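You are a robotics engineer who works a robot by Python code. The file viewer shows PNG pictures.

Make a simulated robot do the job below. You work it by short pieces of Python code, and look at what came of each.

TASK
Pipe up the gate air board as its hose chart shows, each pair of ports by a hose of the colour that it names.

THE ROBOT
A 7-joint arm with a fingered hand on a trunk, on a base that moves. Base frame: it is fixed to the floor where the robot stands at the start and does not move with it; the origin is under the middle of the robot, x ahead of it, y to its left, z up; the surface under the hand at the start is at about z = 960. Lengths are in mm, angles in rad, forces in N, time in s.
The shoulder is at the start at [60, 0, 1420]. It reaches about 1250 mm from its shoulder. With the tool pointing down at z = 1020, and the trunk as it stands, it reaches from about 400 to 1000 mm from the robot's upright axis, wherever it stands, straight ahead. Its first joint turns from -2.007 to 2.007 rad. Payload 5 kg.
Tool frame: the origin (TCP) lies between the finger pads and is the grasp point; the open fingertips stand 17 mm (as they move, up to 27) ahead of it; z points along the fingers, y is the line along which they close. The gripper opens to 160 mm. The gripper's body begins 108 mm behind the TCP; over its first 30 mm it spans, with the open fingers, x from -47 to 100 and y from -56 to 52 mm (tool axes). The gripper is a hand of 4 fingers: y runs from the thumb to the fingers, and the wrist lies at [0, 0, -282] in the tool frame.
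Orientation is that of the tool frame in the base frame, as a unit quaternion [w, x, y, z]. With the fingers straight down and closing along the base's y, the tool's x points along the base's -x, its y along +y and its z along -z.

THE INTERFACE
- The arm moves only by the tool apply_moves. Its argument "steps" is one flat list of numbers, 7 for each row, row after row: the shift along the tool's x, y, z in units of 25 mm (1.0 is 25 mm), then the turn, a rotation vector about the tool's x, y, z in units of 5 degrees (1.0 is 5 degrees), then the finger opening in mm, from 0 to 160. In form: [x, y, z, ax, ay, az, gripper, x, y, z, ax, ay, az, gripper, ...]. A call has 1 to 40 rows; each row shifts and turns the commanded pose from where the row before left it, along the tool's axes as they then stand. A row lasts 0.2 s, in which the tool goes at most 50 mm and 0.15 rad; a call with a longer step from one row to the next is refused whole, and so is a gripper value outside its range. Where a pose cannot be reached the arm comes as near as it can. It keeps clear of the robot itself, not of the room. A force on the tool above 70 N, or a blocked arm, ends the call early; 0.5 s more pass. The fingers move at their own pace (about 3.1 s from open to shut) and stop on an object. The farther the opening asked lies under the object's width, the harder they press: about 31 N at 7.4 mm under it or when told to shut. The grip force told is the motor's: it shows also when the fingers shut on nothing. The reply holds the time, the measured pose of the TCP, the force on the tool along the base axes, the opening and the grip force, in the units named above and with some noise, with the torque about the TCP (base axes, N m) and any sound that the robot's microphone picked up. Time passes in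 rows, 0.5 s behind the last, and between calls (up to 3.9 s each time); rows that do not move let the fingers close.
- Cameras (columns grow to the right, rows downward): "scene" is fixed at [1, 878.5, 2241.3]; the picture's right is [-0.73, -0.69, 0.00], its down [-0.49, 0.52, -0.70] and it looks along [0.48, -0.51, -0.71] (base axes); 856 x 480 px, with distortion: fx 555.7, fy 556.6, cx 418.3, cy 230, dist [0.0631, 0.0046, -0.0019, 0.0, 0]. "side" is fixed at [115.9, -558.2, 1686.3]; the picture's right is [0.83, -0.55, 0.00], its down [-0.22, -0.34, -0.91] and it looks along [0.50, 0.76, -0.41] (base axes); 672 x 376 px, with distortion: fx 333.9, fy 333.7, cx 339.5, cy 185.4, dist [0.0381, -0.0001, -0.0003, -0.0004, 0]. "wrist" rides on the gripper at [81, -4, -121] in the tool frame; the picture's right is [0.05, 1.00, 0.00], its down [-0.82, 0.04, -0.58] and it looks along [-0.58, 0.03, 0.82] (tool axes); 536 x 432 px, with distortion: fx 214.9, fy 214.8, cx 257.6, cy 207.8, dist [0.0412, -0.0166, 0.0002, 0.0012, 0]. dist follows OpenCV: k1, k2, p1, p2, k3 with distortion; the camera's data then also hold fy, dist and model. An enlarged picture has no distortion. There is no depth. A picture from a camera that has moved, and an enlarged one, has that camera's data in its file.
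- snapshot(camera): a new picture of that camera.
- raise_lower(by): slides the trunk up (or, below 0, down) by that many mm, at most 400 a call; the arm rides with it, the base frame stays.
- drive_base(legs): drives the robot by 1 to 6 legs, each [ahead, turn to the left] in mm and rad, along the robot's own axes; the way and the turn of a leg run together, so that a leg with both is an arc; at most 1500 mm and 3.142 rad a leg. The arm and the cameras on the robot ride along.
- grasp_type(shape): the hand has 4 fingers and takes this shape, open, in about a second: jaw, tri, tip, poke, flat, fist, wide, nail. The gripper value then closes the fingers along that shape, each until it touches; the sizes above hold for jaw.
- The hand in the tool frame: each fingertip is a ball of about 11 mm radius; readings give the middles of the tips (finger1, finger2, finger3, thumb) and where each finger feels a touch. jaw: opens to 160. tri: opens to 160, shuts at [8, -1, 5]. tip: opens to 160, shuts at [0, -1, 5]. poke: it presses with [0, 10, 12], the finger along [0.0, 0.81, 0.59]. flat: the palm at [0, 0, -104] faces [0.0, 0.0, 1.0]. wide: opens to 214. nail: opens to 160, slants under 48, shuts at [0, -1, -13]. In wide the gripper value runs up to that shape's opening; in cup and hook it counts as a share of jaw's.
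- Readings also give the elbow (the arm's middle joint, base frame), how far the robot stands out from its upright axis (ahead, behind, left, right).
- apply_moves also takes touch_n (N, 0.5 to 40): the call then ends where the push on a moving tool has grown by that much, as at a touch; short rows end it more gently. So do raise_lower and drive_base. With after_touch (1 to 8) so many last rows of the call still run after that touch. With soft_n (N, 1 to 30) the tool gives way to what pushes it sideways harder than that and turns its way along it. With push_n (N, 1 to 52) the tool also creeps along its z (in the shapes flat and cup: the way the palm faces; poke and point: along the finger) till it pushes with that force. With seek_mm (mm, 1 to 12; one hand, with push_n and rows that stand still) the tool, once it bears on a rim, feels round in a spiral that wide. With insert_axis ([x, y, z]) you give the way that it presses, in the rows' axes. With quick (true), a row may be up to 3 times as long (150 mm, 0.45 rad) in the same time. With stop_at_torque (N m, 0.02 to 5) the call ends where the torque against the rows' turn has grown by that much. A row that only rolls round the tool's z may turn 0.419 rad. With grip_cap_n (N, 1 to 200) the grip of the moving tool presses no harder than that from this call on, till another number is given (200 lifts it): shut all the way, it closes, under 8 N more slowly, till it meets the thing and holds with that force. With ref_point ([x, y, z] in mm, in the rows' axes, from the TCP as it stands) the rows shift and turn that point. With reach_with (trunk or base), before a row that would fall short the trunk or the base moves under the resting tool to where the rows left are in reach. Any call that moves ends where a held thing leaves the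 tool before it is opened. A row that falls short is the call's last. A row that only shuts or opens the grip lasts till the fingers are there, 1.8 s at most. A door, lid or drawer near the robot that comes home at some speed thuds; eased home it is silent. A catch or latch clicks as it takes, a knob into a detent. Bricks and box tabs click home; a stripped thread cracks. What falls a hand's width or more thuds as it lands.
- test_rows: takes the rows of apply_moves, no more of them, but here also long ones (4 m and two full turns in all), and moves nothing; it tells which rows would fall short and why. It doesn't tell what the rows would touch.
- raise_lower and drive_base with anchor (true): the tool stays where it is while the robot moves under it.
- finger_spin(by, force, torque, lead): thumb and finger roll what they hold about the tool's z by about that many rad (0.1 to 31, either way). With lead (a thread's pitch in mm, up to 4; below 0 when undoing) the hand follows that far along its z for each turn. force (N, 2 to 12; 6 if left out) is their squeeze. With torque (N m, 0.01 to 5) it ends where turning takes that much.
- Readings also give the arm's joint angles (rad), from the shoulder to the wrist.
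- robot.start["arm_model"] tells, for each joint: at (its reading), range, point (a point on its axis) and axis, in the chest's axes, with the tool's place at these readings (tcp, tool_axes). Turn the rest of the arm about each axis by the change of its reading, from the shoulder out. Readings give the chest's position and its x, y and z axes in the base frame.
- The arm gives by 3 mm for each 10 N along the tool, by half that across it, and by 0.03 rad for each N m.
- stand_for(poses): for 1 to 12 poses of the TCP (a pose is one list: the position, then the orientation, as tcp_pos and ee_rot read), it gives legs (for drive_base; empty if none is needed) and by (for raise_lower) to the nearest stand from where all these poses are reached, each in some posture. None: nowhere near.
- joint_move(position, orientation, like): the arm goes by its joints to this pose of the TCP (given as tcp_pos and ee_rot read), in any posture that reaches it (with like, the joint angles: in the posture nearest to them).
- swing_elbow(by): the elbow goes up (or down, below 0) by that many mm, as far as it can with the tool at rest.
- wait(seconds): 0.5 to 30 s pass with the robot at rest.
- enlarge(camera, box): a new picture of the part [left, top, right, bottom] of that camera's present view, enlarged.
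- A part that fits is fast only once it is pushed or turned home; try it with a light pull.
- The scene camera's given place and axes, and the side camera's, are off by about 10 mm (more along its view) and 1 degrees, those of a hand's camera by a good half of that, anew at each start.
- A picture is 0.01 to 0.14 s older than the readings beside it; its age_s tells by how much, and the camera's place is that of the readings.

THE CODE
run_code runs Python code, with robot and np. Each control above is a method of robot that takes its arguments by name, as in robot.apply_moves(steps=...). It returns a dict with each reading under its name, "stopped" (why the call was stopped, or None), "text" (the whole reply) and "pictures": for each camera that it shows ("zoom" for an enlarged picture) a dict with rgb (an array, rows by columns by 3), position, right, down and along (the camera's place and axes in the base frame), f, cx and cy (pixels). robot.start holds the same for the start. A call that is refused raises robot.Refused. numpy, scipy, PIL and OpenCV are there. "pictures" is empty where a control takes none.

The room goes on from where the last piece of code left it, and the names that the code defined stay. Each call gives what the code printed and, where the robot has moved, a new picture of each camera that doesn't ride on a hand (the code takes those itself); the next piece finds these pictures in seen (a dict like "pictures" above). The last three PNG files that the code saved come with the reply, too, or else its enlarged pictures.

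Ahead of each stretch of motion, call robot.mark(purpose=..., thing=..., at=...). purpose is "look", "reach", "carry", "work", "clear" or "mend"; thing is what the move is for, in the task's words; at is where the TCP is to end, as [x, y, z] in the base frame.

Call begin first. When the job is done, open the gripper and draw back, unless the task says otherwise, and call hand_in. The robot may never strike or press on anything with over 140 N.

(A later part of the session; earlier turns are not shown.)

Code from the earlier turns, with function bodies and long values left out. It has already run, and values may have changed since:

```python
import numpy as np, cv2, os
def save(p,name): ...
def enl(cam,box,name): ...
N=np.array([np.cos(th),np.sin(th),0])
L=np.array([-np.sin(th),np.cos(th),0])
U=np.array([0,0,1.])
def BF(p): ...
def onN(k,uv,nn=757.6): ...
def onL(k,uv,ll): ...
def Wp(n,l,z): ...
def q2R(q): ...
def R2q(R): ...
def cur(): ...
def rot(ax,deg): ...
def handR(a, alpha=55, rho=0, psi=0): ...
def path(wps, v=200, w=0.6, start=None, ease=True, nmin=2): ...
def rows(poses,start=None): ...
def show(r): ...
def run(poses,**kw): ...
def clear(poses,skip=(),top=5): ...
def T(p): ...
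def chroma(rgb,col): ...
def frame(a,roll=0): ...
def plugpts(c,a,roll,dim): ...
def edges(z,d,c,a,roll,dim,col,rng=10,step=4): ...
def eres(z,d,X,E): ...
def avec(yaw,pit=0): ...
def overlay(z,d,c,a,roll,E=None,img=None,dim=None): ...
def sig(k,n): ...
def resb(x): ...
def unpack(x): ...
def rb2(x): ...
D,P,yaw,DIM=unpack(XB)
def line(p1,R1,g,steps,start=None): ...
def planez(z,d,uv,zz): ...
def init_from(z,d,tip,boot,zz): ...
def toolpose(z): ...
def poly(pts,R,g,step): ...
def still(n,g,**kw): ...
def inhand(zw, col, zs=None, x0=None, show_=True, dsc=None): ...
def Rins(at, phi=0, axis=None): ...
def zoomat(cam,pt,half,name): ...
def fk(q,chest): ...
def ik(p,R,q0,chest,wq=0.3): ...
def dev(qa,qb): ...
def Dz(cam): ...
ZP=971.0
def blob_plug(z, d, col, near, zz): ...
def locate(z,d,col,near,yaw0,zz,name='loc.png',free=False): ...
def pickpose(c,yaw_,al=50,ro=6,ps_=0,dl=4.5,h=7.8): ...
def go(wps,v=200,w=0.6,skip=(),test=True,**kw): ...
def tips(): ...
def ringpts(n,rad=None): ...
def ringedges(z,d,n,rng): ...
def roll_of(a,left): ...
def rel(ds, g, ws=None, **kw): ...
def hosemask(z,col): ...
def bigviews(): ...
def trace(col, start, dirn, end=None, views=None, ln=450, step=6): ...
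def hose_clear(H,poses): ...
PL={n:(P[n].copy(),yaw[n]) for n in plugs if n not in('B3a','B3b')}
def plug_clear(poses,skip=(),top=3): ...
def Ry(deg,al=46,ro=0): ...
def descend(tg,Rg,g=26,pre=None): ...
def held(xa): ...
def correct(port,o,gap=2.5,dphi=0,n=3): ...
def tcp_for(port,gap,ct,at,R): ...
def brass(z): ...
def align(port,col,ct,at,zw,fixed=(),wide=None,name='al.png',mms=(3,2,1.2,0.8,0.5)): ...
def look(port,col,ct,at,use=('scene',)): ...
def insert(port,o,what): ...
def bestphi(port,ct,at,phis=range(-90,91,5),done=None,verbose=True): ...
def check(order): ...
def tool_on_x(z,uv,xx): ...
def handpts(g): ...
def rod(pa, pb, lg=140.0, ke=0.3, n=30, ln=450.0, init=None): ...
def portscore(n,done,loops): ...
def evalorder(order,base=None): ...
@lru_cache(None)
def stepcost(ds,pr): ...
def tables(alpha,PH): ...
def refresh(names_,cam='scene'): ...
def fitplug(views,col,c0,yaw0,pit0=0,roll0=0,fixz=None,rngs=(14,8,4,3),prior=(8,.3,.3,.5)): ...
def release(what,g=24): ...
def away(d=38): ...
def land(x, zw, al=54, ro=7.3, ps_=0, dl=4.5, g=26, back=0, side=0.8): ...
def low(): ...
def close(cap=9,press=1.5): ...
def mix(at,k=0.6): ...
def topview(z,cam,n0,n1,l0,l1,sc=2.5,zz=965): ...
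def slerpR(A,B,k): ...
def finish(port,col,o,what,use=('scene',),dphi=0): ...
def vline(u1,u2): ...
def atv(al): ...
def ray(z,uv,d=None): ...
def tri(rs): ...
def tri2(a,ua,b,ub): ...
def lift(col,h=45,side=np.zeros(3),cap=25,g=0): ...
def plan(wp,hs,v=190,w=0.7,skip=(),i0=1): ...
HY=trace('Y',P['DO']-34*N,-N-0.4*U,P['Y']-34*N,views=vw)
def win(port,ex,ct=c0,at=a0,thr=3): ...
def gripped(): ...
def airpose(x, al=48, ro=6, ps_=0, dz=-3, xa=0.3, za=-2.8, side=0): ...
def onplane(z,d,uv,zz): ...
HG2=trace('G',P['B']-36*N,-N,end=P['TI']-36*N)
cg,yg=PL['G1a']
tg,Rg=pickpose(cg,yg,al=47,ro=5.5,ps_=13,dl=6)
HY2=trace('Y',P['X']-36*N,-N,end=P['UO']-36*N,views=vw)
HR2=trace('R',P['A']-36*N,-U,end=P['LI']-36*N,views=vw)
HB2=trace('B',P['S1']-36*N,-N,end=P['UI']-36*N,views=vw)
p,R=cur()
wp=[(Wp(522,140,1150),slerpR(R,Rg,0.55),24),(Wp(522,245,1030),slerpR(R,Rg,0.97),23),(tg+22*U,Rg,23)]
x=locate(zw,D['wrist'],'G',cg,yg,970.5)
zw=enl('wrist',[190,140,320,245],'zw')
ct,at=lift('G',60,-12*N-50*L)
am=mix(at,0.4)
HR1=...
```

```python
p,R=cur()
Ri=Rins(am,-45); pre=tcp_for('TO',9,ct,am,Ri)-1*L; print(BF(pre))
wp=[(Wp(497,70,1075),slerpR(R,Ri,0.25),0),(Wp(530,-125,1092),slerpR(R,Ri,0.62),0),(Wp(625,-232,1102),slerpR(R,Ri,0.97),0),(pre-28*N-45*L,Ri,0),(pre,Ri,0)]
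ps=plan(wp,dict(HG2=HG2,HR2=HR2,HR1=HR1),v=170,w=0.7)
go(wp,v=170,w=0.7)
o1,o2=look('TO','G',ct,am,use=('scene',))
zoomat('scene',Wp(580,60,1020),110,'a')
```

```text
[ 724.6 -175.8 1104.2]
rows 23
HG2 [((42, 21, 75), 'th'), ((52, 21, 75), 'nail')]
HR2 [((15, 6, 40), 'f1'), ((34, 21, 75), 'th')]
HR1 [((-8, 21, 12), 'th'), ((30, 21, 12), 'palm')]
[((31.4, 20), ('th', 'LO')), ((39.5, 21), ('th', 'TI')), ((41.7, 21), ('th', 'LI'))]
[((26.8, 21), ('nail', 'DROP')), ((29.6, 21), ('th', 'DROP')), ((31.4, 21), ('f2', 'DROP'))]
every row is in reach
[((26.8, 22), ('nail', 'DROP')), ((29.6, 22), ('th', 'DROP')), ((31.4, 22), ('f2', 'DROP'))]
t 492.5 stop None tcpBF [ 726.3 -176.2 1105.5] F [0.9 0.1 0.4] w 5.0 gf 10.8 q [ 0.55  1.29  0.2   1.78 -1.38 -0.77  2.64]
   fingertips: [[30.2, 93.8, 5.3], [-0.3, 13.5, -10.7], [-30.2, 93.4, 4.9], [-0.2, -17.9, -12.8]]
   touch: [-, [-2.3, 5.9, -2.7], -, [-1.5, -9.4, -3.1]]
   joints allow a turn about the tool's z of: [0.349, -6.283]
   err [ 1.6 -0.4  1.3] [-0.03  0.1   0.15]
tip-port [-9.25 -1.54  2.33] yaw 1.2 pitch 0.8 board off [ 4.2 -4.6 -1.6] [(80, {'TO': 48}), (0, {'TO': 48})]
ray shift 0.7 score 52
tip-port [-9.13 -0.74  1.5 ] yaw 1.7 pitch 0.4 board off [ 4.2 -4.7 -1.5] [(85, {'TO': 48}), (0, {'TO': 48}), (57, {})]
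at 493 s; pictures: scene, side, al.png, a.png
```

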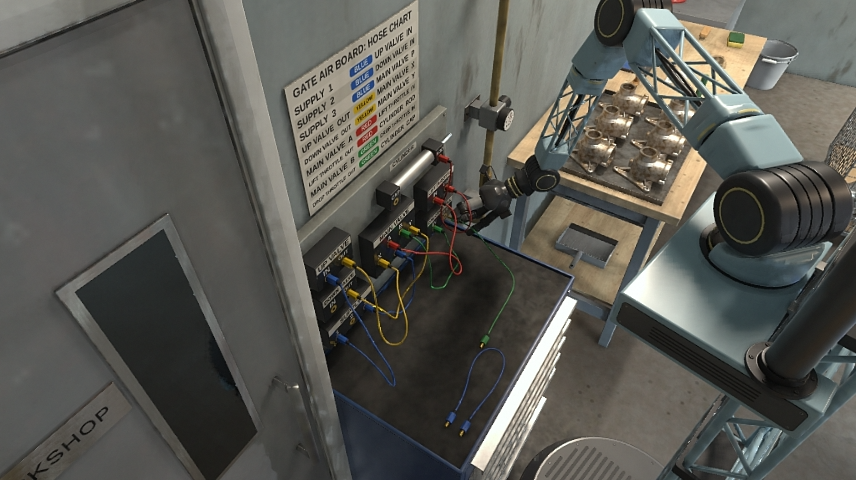

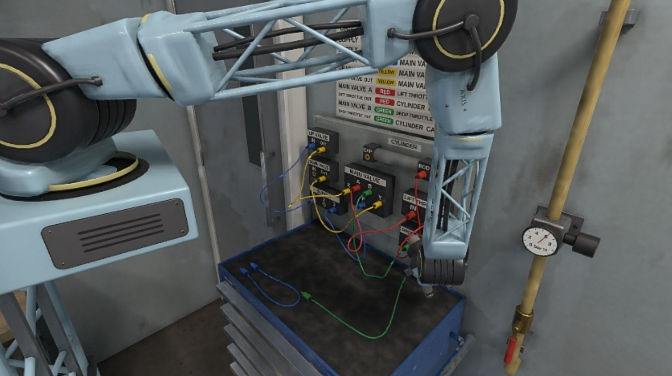

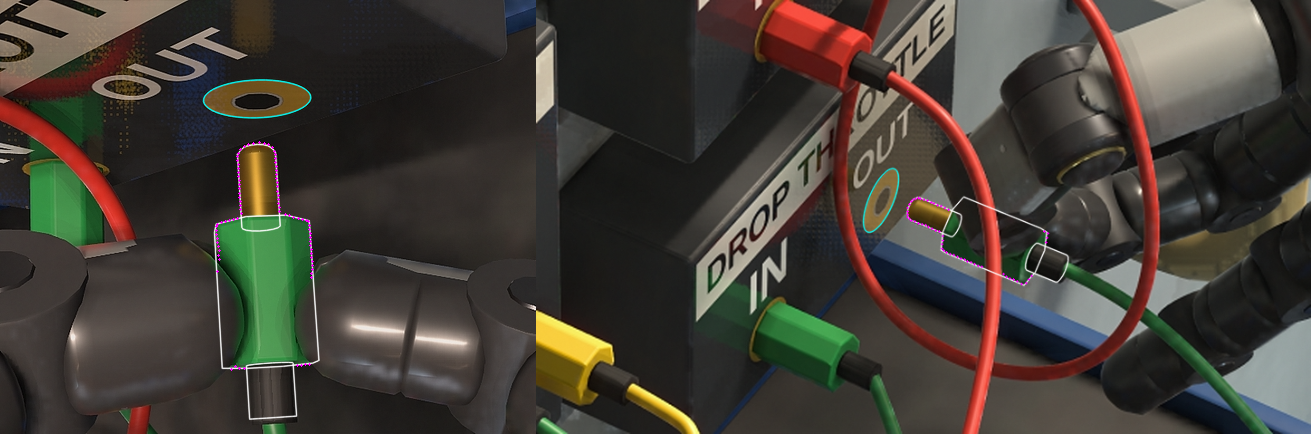

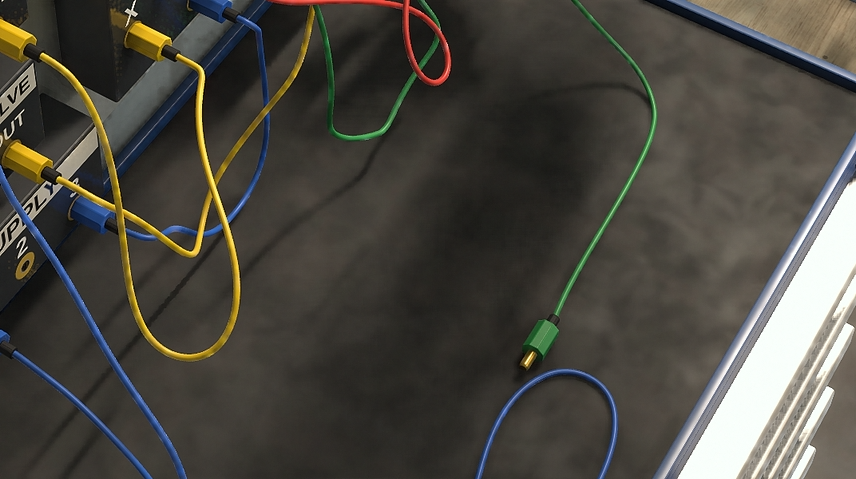

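```python
o1,o2=finish('TO','G',o2,('green','DROP THROTTLE OUT'),use=('scene',))
zoomat('scene',P['TO']-20*N,36,'a')
```

```text
held [ 1.5 -0.8 -2.3] alpha 41.9 move [ 6.1  1.5 -1.3] turn 1.8
t 493.5 stop None tcpBF [ 731.9 -175.3 1105.1] F [ 0.6 -0.1  0.2] w 5.1 gf 11.3 q [ 0.54  1.28  0.21  1.79 -1.33 -0.75  2.62]
   fingertips: [[30.2, 93.8, 5.3], [-0.3, 13.5, -10.7], [-29.8, 94.5, 4.9], [-0.2, -17.9, -12.8]]
   touch: [-, [-2.3, 5.8, -2.2], -, [-1.5, -9.7, -3.1]]
   joints allow a turn about the tool's z of: [0.349, -6.283]
tip-port [-3.76 -0.49  1.32] yaw 0.6 pitch -0.3 board off [ 3.7 -2.9 -1.1] [(78, {'TO': 43}), (0, {'TO': 43})]
ray shift 0.7 score 55
tip-port [-3.69 -0.34  1.15] yaw 0.5 pitch -0.1 board off [ 3.6 -3.1 -0.9] [(80, {'TO': 43}), (0, {'TO': 43}), (55, {})]
t 495.5 stop None tcpBF [ 742.7 -174.8 1102.9] F [-2.9  0.5  1. ] w 5.1 gf 25.0 q [ 0.53  1.29  0.22  1.77 -1.34 -0.74  2.64]
   fingertips: [[29.9, 93.9, 4.0], [-0.3, 13.5, -10.7], [-30.7, 93.4, 4.0], [-0.2, -17.9, -12.8]]
   touch: [-, [-1.9, 5.3, -1.7], -, [-0.8, -9.7, -2.3]]
   joints allow a turn about the tool's z of: [0.349, -6.283]
depth 7.0
t 497.3 stop None tcpBF [ 751.6 -174.5 1103.6] F [-16.   -0.7   3.5] w 5.6 gf 25.2 q [ 0.52  1.3   0.22  1.74 -1.35 -0.74  2.67]
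   fingertips: [[29.9, 93.9, 4.0], [-0.3, 13.5, -10.7], [-30.7, 93.4, 4.0], [0.2, -18.2, -14.3]]
   touch: [-, [-2.9, 6.1, -2.5], -, [-0.7, -8.8, -2.6]]
   joints allow a turn about the tool's z of: [0.349, -6.283]
   heard: snap
depth 15.9
SNAP TO
at 497 s; pictures: scene, side, al.png, zw.png, a.png
```

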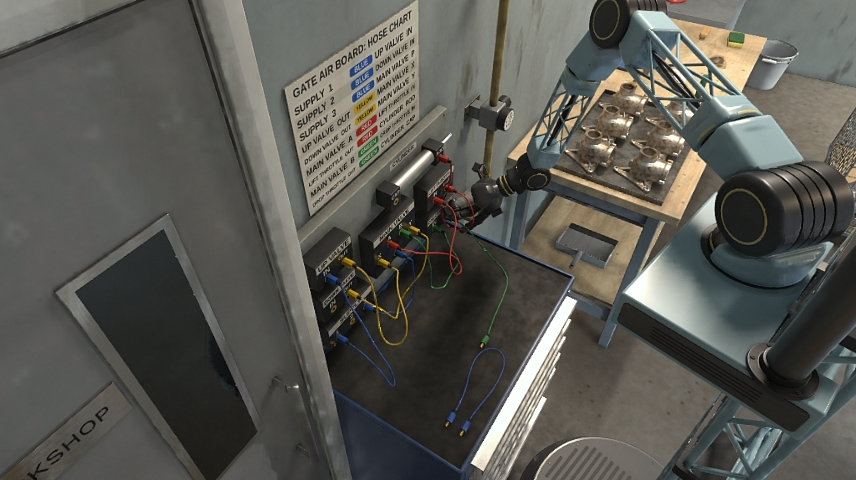

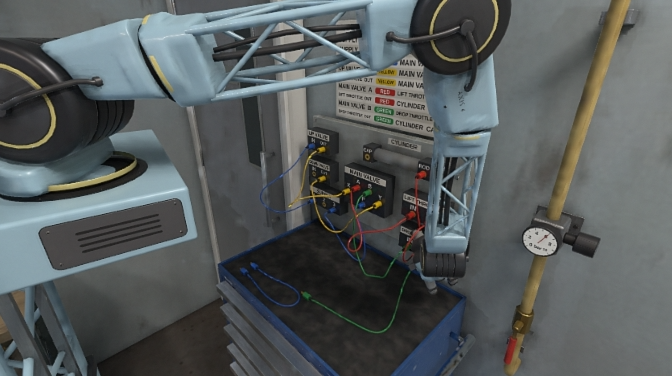

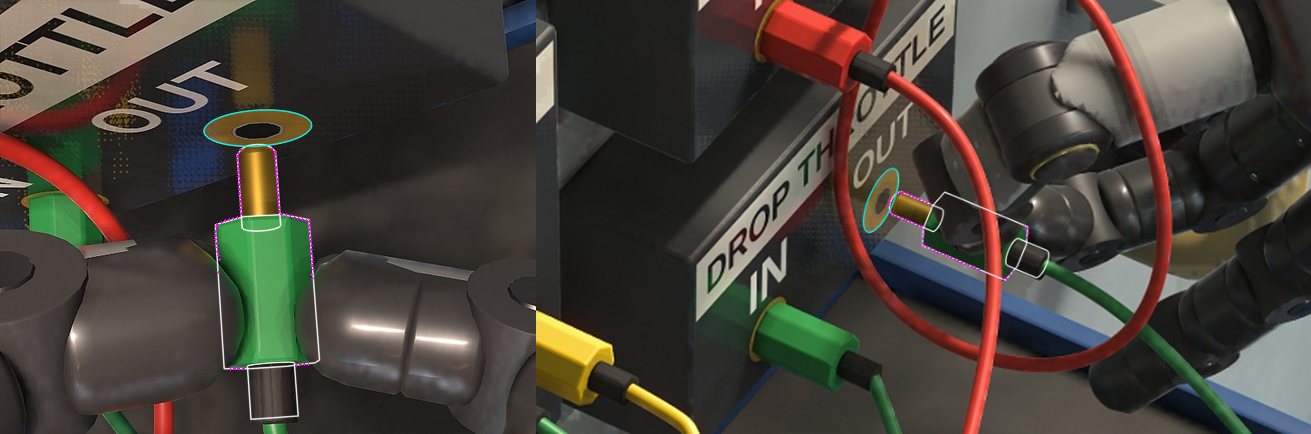

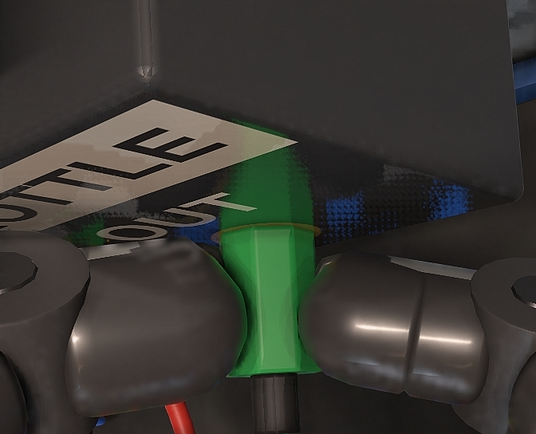

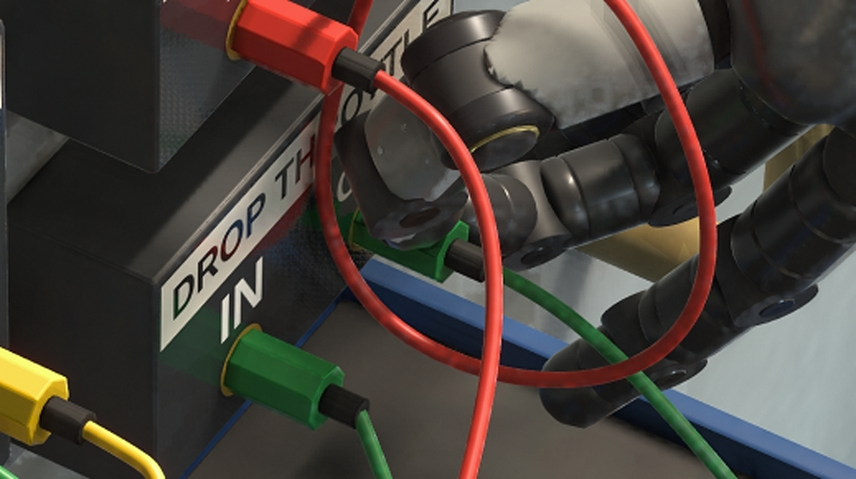

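```python
release('green plug in DROP THROTTLE OUT')
z=zoomat('scene',Wp(485,55,971),36,'tmp'); os.remove('tmp.png'); x=locate(z,D['scene'],'G',Wp(485,50,ZP),np.radians(95),ZP); PL['G1b']=(x[:3],x[3])
refresh(['B1a','B1b'])
cg,yg=PL['G1b']
HG1=trace('G',cg-22*avec(yg)-3*U,-avec(yg),end=P['TO']-36*N)
print([BF(h).round().astype(int).tolist() for h in HG1[::5]])
p,R=cur()
tg,Rg=pickpose(cg,yg,al=52,ro=6.9,ps_=12,dl=5.5); print(BF(tg))
wp=[(p-16*N-24*L+18*U,R,24),(p-55*N-55*L+38*U,R,24),(Wp(585,-205,1165),slerpR(R,Rg,0.3),25),(Wp(470,-50,1120),slerpR(R,Rg,0.8),25),(tg+60*U-12*N-10*L,Rg,25),(tg+22*U,Rg,25)]
ps=plan(wp,dict(HG2=HG2,HR2=HR2,HR1=HR1,HG1=HG1[6:66]),v=190,w=0.75,skip=('G1b',))
```

```text
t 499.4 stop None tcpBF [ 750.1 -174.  1103.4] F [-0.7  0.7 -0.1] w 24.7 gf 0.2 q [ 0.52  1.3   0.22  1.75 -1.34 -0.74  2.66]
   fingertips: [[29.8, 119.4, -11.2], [-0.2, 23.2, -12.3], [-29.6, 125.5, -15.0], [-0.1, -24.9, -13.6]]
   joints allow a turn about the tool's z of: [0.349, -6.283]
plug [491.4  59.9 971. ] yaw 91.0 pitch 0.0 roll -3.5 inl 85 94
B1a plug [457.8 296.  971. ] yaw 89.9 pitch 0.1 roll -0.3 inl 109 111
B1b plug [418.4 295.9 971. ] yaw 89.9 pitch 0.3 roll -1.0 inl 98 108
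[[492, 38, 968], [503, 10, 967], [508, -19, 967], [512, -49, 967], [516, -79, 965], [522, -108, 964], [528, -137, 963], [539, -165, 966], [559, -183, 977], [582, -186, 995], [605, -182, 1015], [627, -178, 1035], [648, -174, 1056], [667, -172, 1079], [690, -170, 1098], [718, -171, 1109]]
[496.2  63.4 968.5]
rows 19
HG2 [((36, 16, 43), 'f3'), ((38, 17, 36), 'f1')]
HR2 [((3, 14, 42), 'f1'), ((46, 14, 38), 'f3')]
HR1 [((-6, 0, 6), 'th'), ((46, 2, 17), 'nail')]
HG1 [((46, 17, 0), 'f2'), ((53, 17, 0), 'nail')]
[((7.5, 0), ('th', 'LO')), ((22.7, 0), ('nail', 'TO')), ((28.2, 0), ('th', 'TO'))]
[((19.5, 0), ('nail', 'DROP')), ((21.2, 17), ('f3', 'tray')), ((21.7, 0), ('th', 'DROP'))]
every row is in reach
at 499 s; pictures: scene, side, loc.png, tr.png
```

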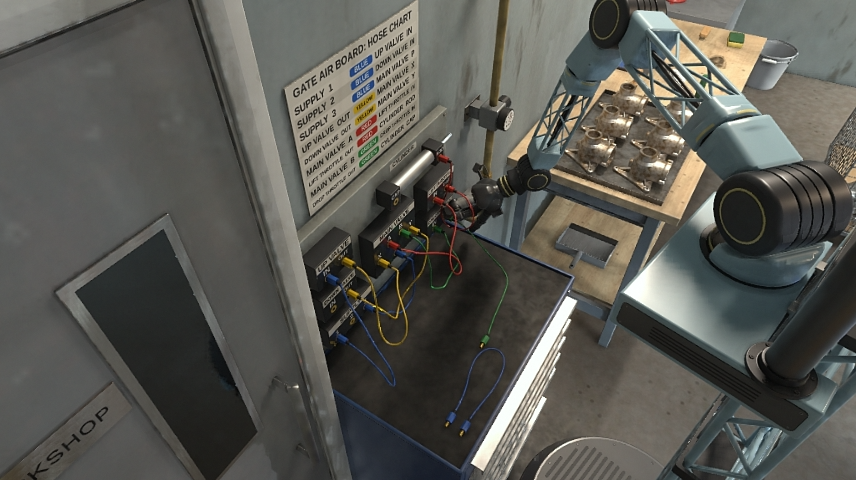

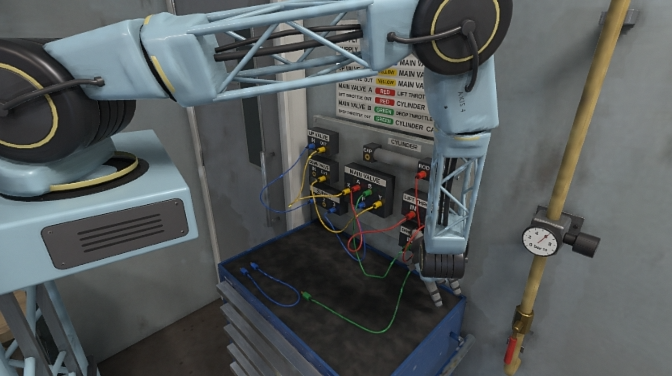

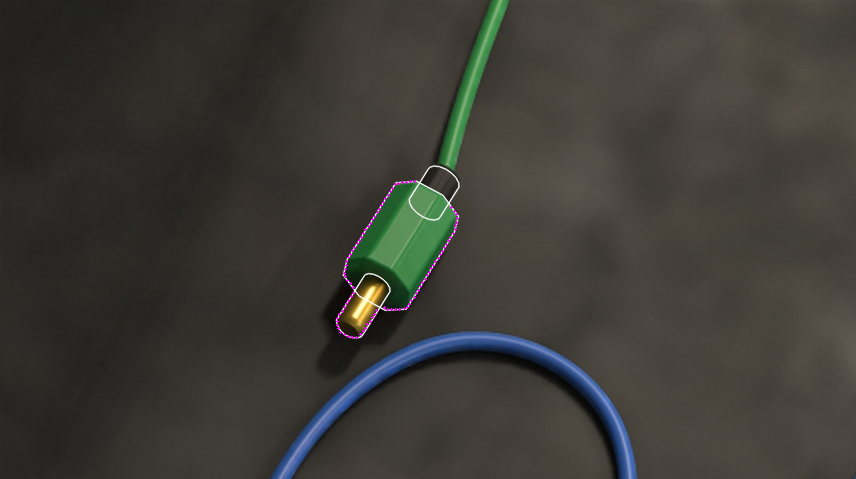

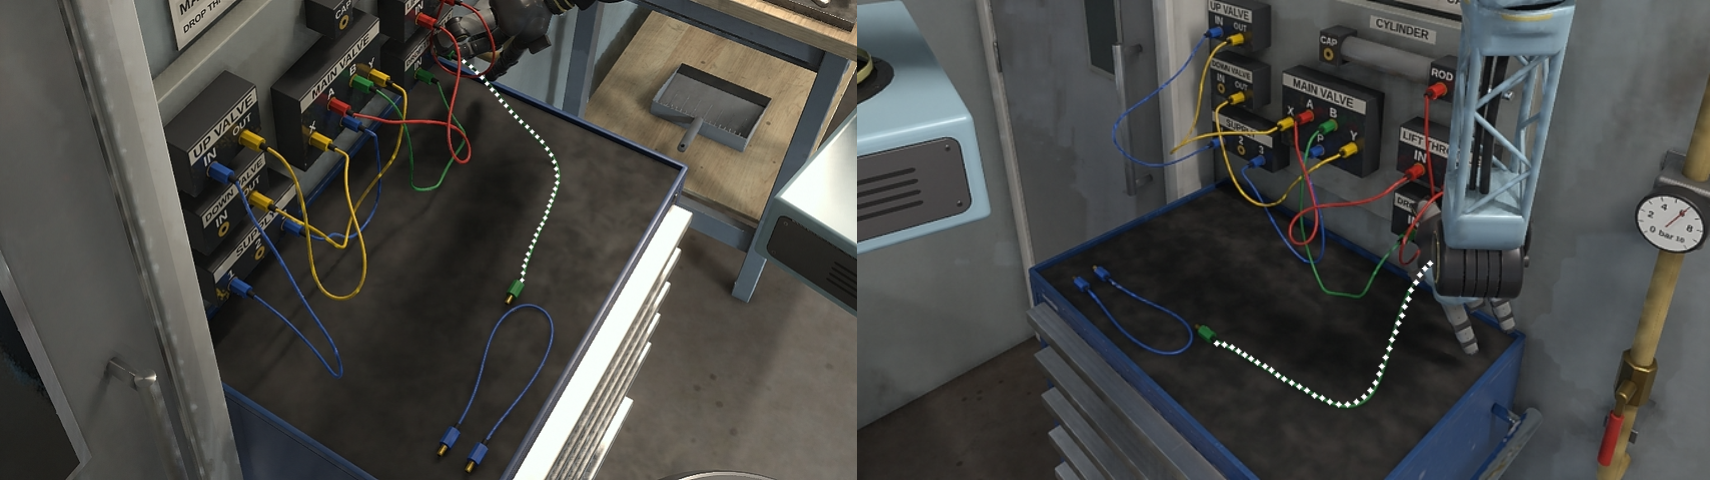

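```python
tg,Rg=pickpose(cg,yg,al=52,ro=6.9,ps_=2,dl=5.5)
robot.mark(purpose='reach',thing='other plug of the second green hose',at=tg.round().tolist())
wp=[(p-17*N-28*L+10*U,R,24),(p-58*N-60*L+28*U,R,24),(Wp(575,-200,1150),slerpR(R,Rg,0.3),25),(Wp(462,-45,1075),slerpR(R,Rg,0.82),25),(tg+42*U-14*N-14*L,Rg,25),(tg+22*U,Rg,25)]
ps=plan(wp,dict(HG2=HG2,HR2=HR2,HR1=HR1,HG1=HG1[6:66]),v=190,w=0.75,skip=('G1b',),i0=0)
go(wp,v=190,w=0.75)
zw=enl('wrist',[170,125,360,275],'zw'); x=locate(zw,D['wrist'],'G',cg,yg,970.5)
```

```text
rows 19
HG2 [((38, 16, 42), 'f3'), ((49, 18, 33), 'f1')]
HR2 [((19, 15, 40), 'f1'), ((40, 0, 75), 'th')]
HR1 [((2, 1, 8), 'th'), ((22, 0, 14), 'palm')]
HG1 [((50, 18, 0), 'f2'), ((53, 11, 45), 'f3')]
[((-0.1, 0), ('nail', 'TO')), ((5.7, 0), ('th', 'TO')), ((13.4, 1), ('th', 'LO'))]
[((6.0, 0), ('nail', 'DROP')), ((8.0, 0), ('th', 'DROP')), ((12.7, 0), ('f2', 'DROP'))]
every row is in reach
[((6.0, 0), ('nail', 'DROP')), ((8.0, 0), ('th', 'DROP')), ((12.7, 0), ('f2', 'DROP'))]
t 503.8 stop None tcpBF [492.1  63.5 990.7] F [-0.5 -0.2 -1. ] w 25.4 gf 0.0 q [ 0.44  1.5   0.26  1.91 -1.89 -0.57  1.21]
   fingertips: [[30.5, 125.4, -15.0], [-0.2, 23.2, -12.3], [-29.6, 125.5, -15.0], [-0.1, -24.9, -13.6]]
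   joints allow a turn about the tool's z of: [1.745, -4.887]
   err [-2.5 -0.6  0.2] [0.34 0.04 0.33]
plug [492.3  58.3 970.5] yaw 90.7 pitch 0.2 roll -0.6 inl 80 80
at 504 s; pictures: scene, side, zw.png, loc.png
```

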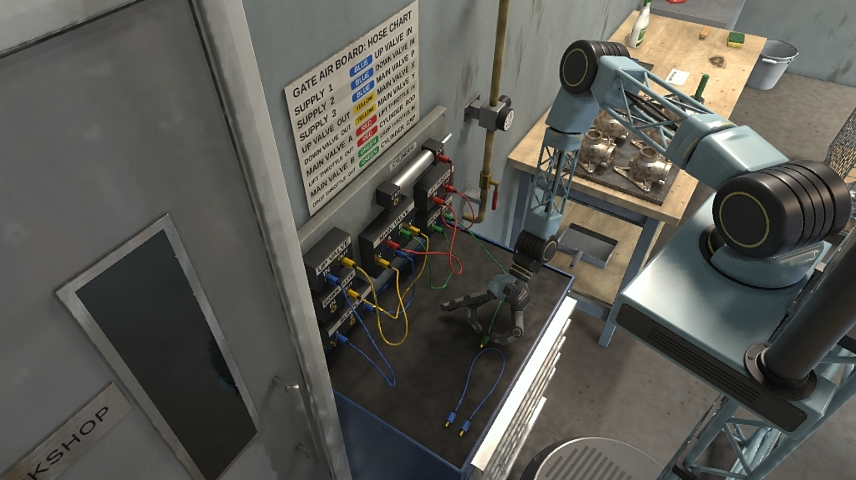

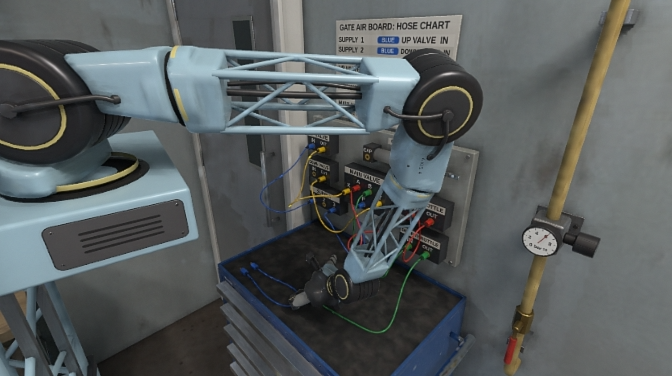

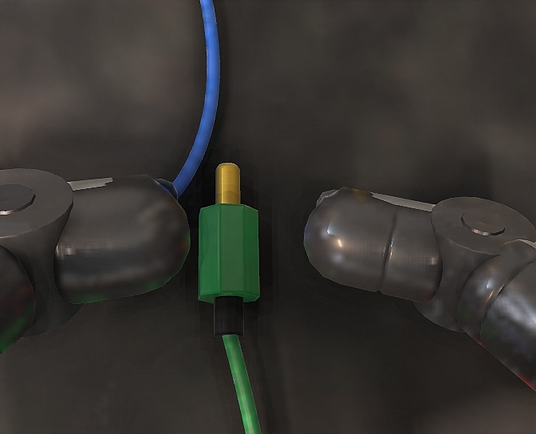

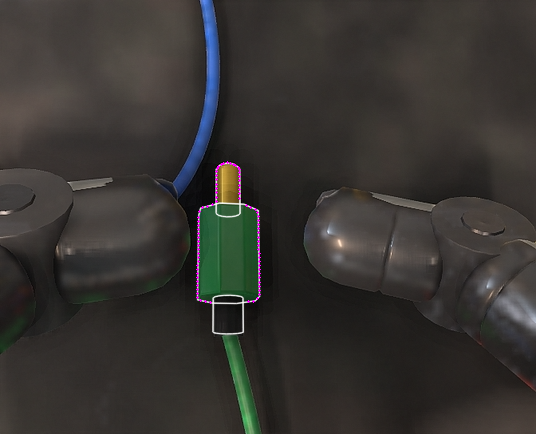

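```python
land(x,zw,al=52,ro=6.9,ps_=2,dl=5.8,side=2,g=25); print(low())
if low()<978:
    close(); print(gripped())
    if gripped():
        del PL['G1b']
        robot.mark(purpose='carry',thing='green plug to CYLINDER CAP',at=(P['CAP']-20*N).round().tolist())
        ct,at=lift('G',60,-10*L)
        am=mix(at,0.4); o=bestphi('CAP',ct,am,phis=range(-60,100,5))
z=robot.snapshot(camera='wrist')['pictures']['wrist']; save(z,'c.png')
```

```text
shift [ 0.6 -0.5  0. ] h 22.1 turn 0.0
t 506.2 stop stopped in row 9: the force on the tool changed by as much as was asked; the commanded pose now lies on the row's line, as far along as the tool got tcpBF [494.8  63.  967.4] F [-0.5 -0.2  2.3] w 25.4 gf 0.1 q [ 0.43  1.54  0.25  1.86 -1.89 -0.58  1.2 ]
   fingertips: [[30.5, 125.4, -15.0], [-0.2, 23.2, -12.3], [-29.6, 125.5, -15.0], [-0.1, -24.9, -13.6]]
   touch: [-, -, [-38.0, 124.0, -9.3], [-7.9, -27.1, -2.2]]
   joints allow a turn about the tool's z of: [1.745, -4.887]
   stopped in row 9: the force on the tool changed by as much as was asked; the commanded pose now lies on the row's line, as far along as the tool got
tips [[615.1, 67.7, 1016.2], [516.7, 52.7, 977.6], [620.6, 30.8, 969.1], [468.9, 52.6, 972.5]]
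975.0454808285298
t 508.4 stop None tcpBF [497.1  61.5 966.8] F [ 0.7 -1.2  5.1] w 8.5 gf 8.7 q [ 0.44  1.55  0.26  1.87 -1.88 -0.57  1.17]
   mean force: [0.57, -0.81, 5.75]
   fingertips: [[29.9, 103.5, 0.2], [-1.0, 14.0, -12.1], [-30.0, 120.6, -12.5], [-0.6, -19.7, -13.1]]
   touch: [-, [-2.9, 6.4, -7.5], [-36.6, 120.0, -6.9], [-3.0, -9.8, -5.7]]
   joints allow a turn about the tool's z of: [1.745, -4.887]
tips [[596.5, 78.3, 1004.6], [509.8, 51.1, 975.4], [618.2, 31.0, 968.0], [476.3, 51.2, 971.5]]
True
t 509.9 stop None tcpBF [ 497.9   51.9 1025.5] F [ 0.7 -0.4 -1.3] w 6.3 gf 11.5 q [ 0.44  1.42  0.25  1.97 -1.89 -0.6   1.23]
   fingertips: [[29.8, 92.8, 5.4], [-1.0, 14.0, -12.1], [-29.5, 95.2, 4.0], [0.5, -18.9, -13.1]]
   touch: [-, [-1.9, 6.2, -5.2], -, [-2.1, -9.8, -3.9]]
   joints allow a turn about the tool's z of: [1.745, -4.887]
in hand c [-0.3 -0.8 -4.2] alpha 46.6 side -5.5 sd [0.  0.1 0.2] [0.1 0.3] off [0. 0. 0.] n 111 0
CAP -35:3f1/CYL -30:-3f1/CYL 20:3f1/CYL 25:11 30:18 35:20 40:21 45:22 50:20 55:17 60:15 65:13 70:12 75:12 80:11 85:11 90:11 95:11
at 510 s; pictures: scene, side, ih.png, c.png
```

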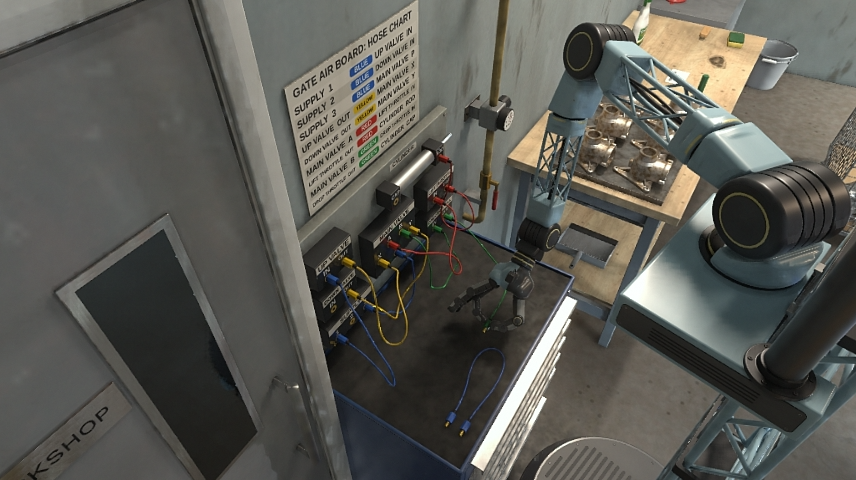

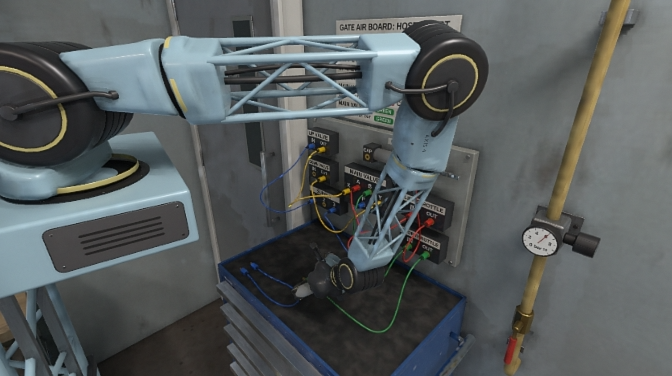

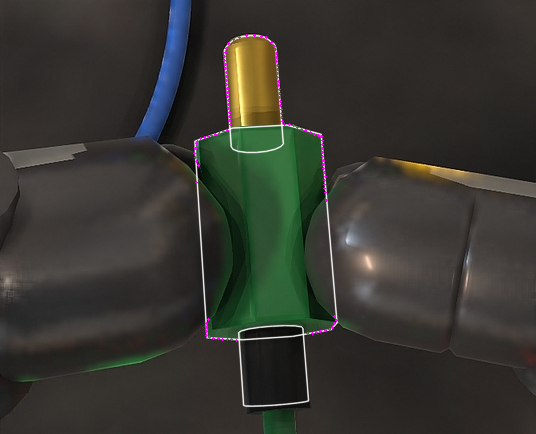

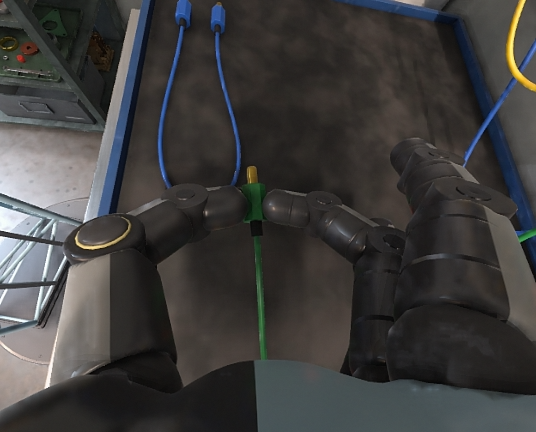

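```python
p,R=cur()
Ri=Rins(am,62); pre=tcp_for('CAP',9,ct,am,Ri)+3*L; print(BF(pre))
for (n1,n2,k1,k2) in [(505,585,0.12,0.45),(520,600,0.1,0.4),(530,615,0.1,0.35)]:
    wp=[(Wp(n1,55,1170),slerpR(R,Ri,k1),0),(Wp(n2,52,1315),slerpR(R,Ri,k2),0),(pre-62*N+3*U,slerpR(R,Ri,0.95),0),(pre,Ri,0)]
    ps=plan(wp,dict(HG2=HG2,HR2=HR2,HB2=HB2,HY=HY),v=190,w=0.75)
    if robot.test_rows(steps=rows(ps))['text'].startswith('every'): break
```

```text
[ 728.3   64.5 1344.8]
rows 19
HG2 [((51, 1, 28), 'f3'), ((59, 0, 25), 'f1')]
HR2 [((6, 1, 42), 'f3'), ((29, 0, 43), 'f1')]
HB2 [((129, 17, 75), 'palm'), ((134, 17, 75), 'cam')]
HY [((82, 3, 64), 'f3'), ((83, 1, 57), 'f1')]
[((56.3, 17), ('th', 'A')), ((71.2, 17), ('th', 'B')), ((76.3, 17), ('th', 'X'))]
[((23.5, 17), ('nail', 'CYL')), ((26.4, 17), ('th', 'CYL')), ((28.3, 17), ('f2', 'CYL'))]
would fall short: row 9, 10, 11, 12, 13, 14, 15, 16 (row 9: joint 4 at its end (1 is at the shoulder); short by 5.0 mm and 0.035 rad; another posture of the arm reaches the last pose; with reach_with the robot looks for a place from which the rows are in reach)
rows 20
HG2 [((40, 3, 18), 'f3'), ((54, 2, 17), 'f1')]
HR2 [((3, 2, 44), 'f3'), ((29, 0, 43), 'f1')]
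HB2 [((129, 18, 75), 'palm'), ((134, 18, 75), 'cam')]
HY [((62, 4, 67), 'f3'), ((73, 2, 60), 'f1')]
[((56.3, 18), ('th', 'A')), ((71.2, 18), ('th', 'B')), ((76.3, 18), ('th', 'X'))]
[((23.5, 18), ('nail', 'CYL')), ((26.4, 18), ('th', 'CYL')), ((28.3, 18), ('f2', 'CYL'))]
every row is in reach
at 510 s; pictures: scene, side
```

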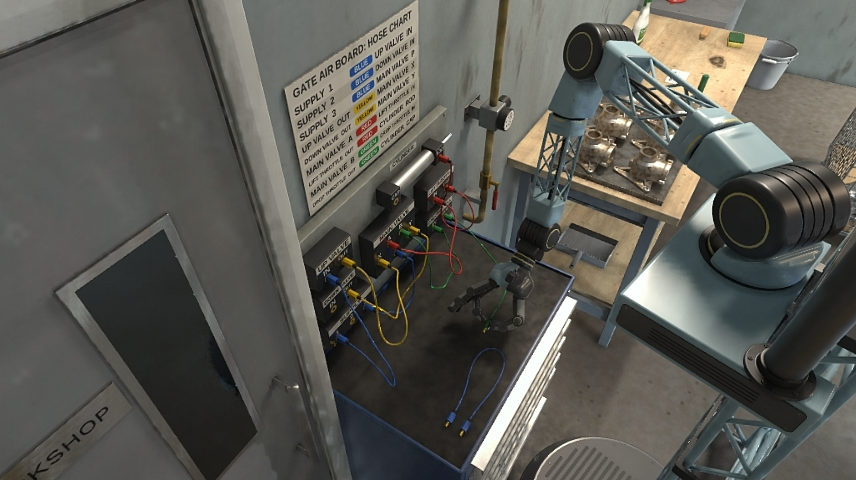

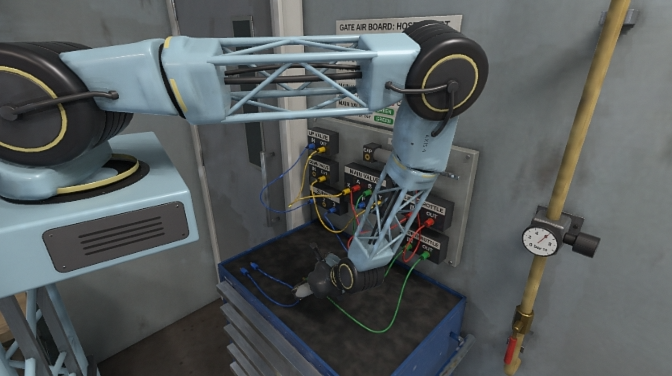

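```python
wp=[(Wp(500,74,1100),slerpR(R,Ri,0.03),0),(Wp(526,76,1185),slerpR(R,Ri,0.11),0),(Wp(602,62,1315),slerpR(R,Ri,0.4),0),(pre-62*N+3*U,slerpR(R,Ri,0.95),0),(pre,Ri,0)]
ps=plan(wp,dict(HG2=HG2,HR2=HR2,HB2=HB2,HY=HY),v=190,w=0.75)
go(wp,v=190,w=0.75)
o1,o2=look('CAP','G',ct,am,use=('side',))
zoomat('side',Wp(680,-40,1220),75,'a')
```

```text
rows 20
HG2 [((37, 3, 18), 'f3'), ((63, 0, 25), 'f1')]
HR2 [((16, 1, 42), 'f3'), ((37, 0, 43), 'f1')]
HB2 [((129, 18, 75), 'palm'), ((134, 18, 75), 'cam')]
HY [((56, 4, 66), 'f3'), ((82, 3, 64), 'f1')]
[((56.3, 18), ('th', 'A')), ((71.2, 18), ('th', 'B')), ((76.3, 18), ('th', 'X'))]
[((23.5, 18), ('nail', 'CYL')), ((26.4, 18), ('th', 'CYL')), ((28.3, 18), ('f2', 'CYL'))]
every row is in reach
[((23.5, 19), ('nail', 'CYL')), ((26.4, 19), ('th', 'CYL')), ((28.3, 19), ('f2', 'CYL'))]
t 514.4 stop None tcpBF [ 726.4   66.1 1343.9] F [-0.5 -0.1  0.5] w 4.8 gf 11.0 q [-0.48  0.95  0.26  2.06  1.23 -1.41  0.18]
   fingertips: [[29.8, 92.8, 5.4], [0.0, 12.7, -11.0], [-29.8, 92.6, 5.2], [0.2, -17.8, -13.0]]
   touch: [-, [-3.0, 5.8, -2.7], -, [-3.1, -10.1, -2.3]]
   joints allow a turn about the tool's z of: [3.142, -3.316]
   err [-1.9  1.5 -0.9] [ 0.22  0.05 -0.35]
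tip-port [-11.46   4.39  -1.  ] yaw 5.5 pitch 4.9 board off [ 4.2  0.2 -1.6] [(82, {'CAP': 48}), (0, {'CAP': 48})]
ray shift 2.8 score 53
tip-port [-10.63   2.49  -1.89] yaw 5.7 pitch 4.9 board off [ 3.4  1.7 -0.9] [(82, {'CAP': 48}), (0, {'CAP': 48}), (57, {})]
at 515 s; pictures: scene, side, al.png, a.png
```

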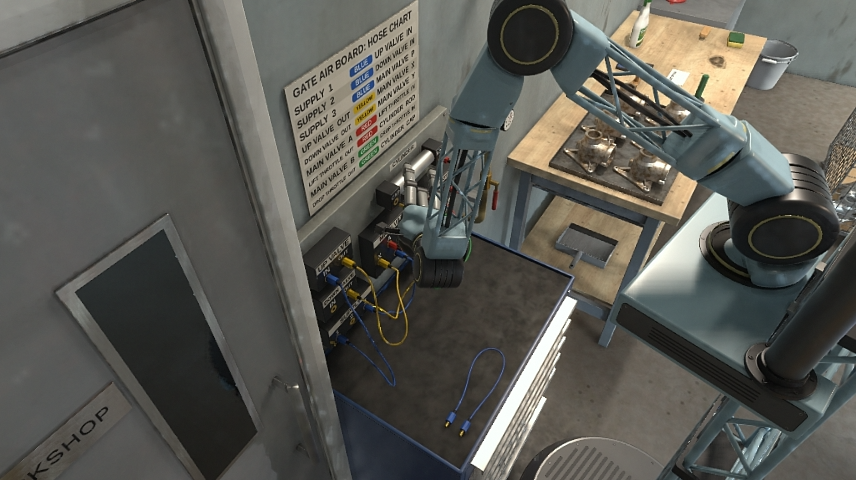

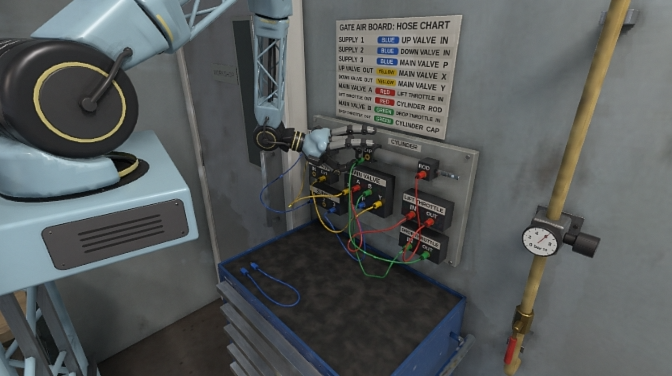

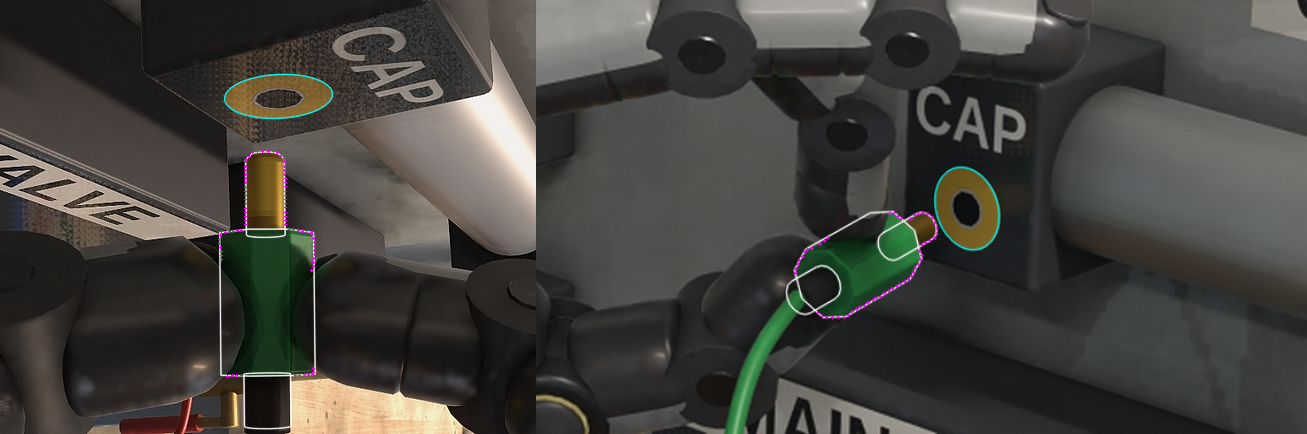

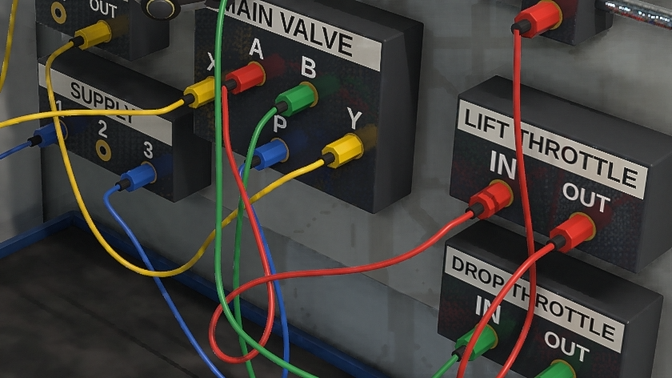

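```python
ct2,at2=held(o2[2]); o=bestphi('CAP',ct2,at2,phis=range(50,76,4))
o1,o2=finish('CAP','G',o2,('green','CYLINDER CAP'),use=('side',))
zoomat('side',P['CAP']-20*N,28,'a')
```

```text
CAP 50:21 54:19 58:17 62:15 66:14 70:13 74:12
held [-0.1 -0.5 -2.8] alpha 36.7 move [ 7.2 -0.1  3.9] turn 7.5
t 515.8 stop None tcpBF [ 735.6   66.6 1348.4] F [-0.1  0.   0.3] w 5.8 gf 11.2 q [-0.46  0.94  0.29  1.98  1.37 -1.39  0.03]
   fingertips: [[29.8, 92.8, 5.4], [0.0, 12.7, -11.0], [-29.8, 94.3, 4.4], [-0.7, -18.0, -14.1]]
   touch: [-, [-3.0, 5.1, -2.9], -, [-3.2, -10.0, -1.6]]
   joints allow a turn about the tool's z of: [3.142, -2.967]
tip-port [-4.15  3.8   2.05] yaw 1.3 pitch 1.0 board off [ 4.2 -0.8 -1.5] [(83, {'CAP': 48}), (0, {'CAP': 42})]
ray shift 3.5 score 46
tip-port [-3.46  1.01  0.69] yaw 1.0 pitch 0.4 board off [ 3.4  1.7 -0.4] [(84, {'CAP': 47}), (0, {'CAP': 42}), (49, {})]
t 518.0 stop stopped in row 7: the force on the tool changed by as much as was asked; the commanded pose now lies on the row's line, as far along as the tool got tcpBF [ 744.8   64.8 1347.8] F [2.2 1.1 0.8] w 4.4 gf 21.4 q [-0.46  0.95  0.29  1.96  1.36 -1.38  0.02]
   fingertips: [[30.0, 93.6, 5.6], [0.0, 12.7, -11.0], [-29.3, 95.2, 3.9], [0.1, -18.3, -13.1]]
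   touch: [-, [-3.1, 6.3, -1.8], -, [-2.9, -9.7, -0.4]]
   joints allow a turn about the tool's z of: [3.142, -2.967]
   stopped in row 7: the force on the tool changed by as much as was asked; the commanded pose now lies on the row's line, as far along as the tool got
depth 5.8
t 519.9 stop None tcpBF [ 752.4   65.6 1347.1] F [-17.8   1.4   2.6] w 4.7 gf 24.8 q [-0.45  0.95  0.28  1.93  1.36 -1.37 -0.01]
   fingertips: [[30.0, 93.6, 5.6], [0.0, 12.7, -11.0], [-29.3, 95.2, 3.9], [0.1, -18.3, -13.1]]
   touch: [-, [-2.7, 6.0, -1.9], -, [-2.4, -9.9, -2.9]]
   joints allow a turn about the tool's z of: [3.316, -2.967]
   heard: snap
depth 13.4
SNAP CAP
at 520 s; pictures: scene, side, al.png, zw.png, a.png
```

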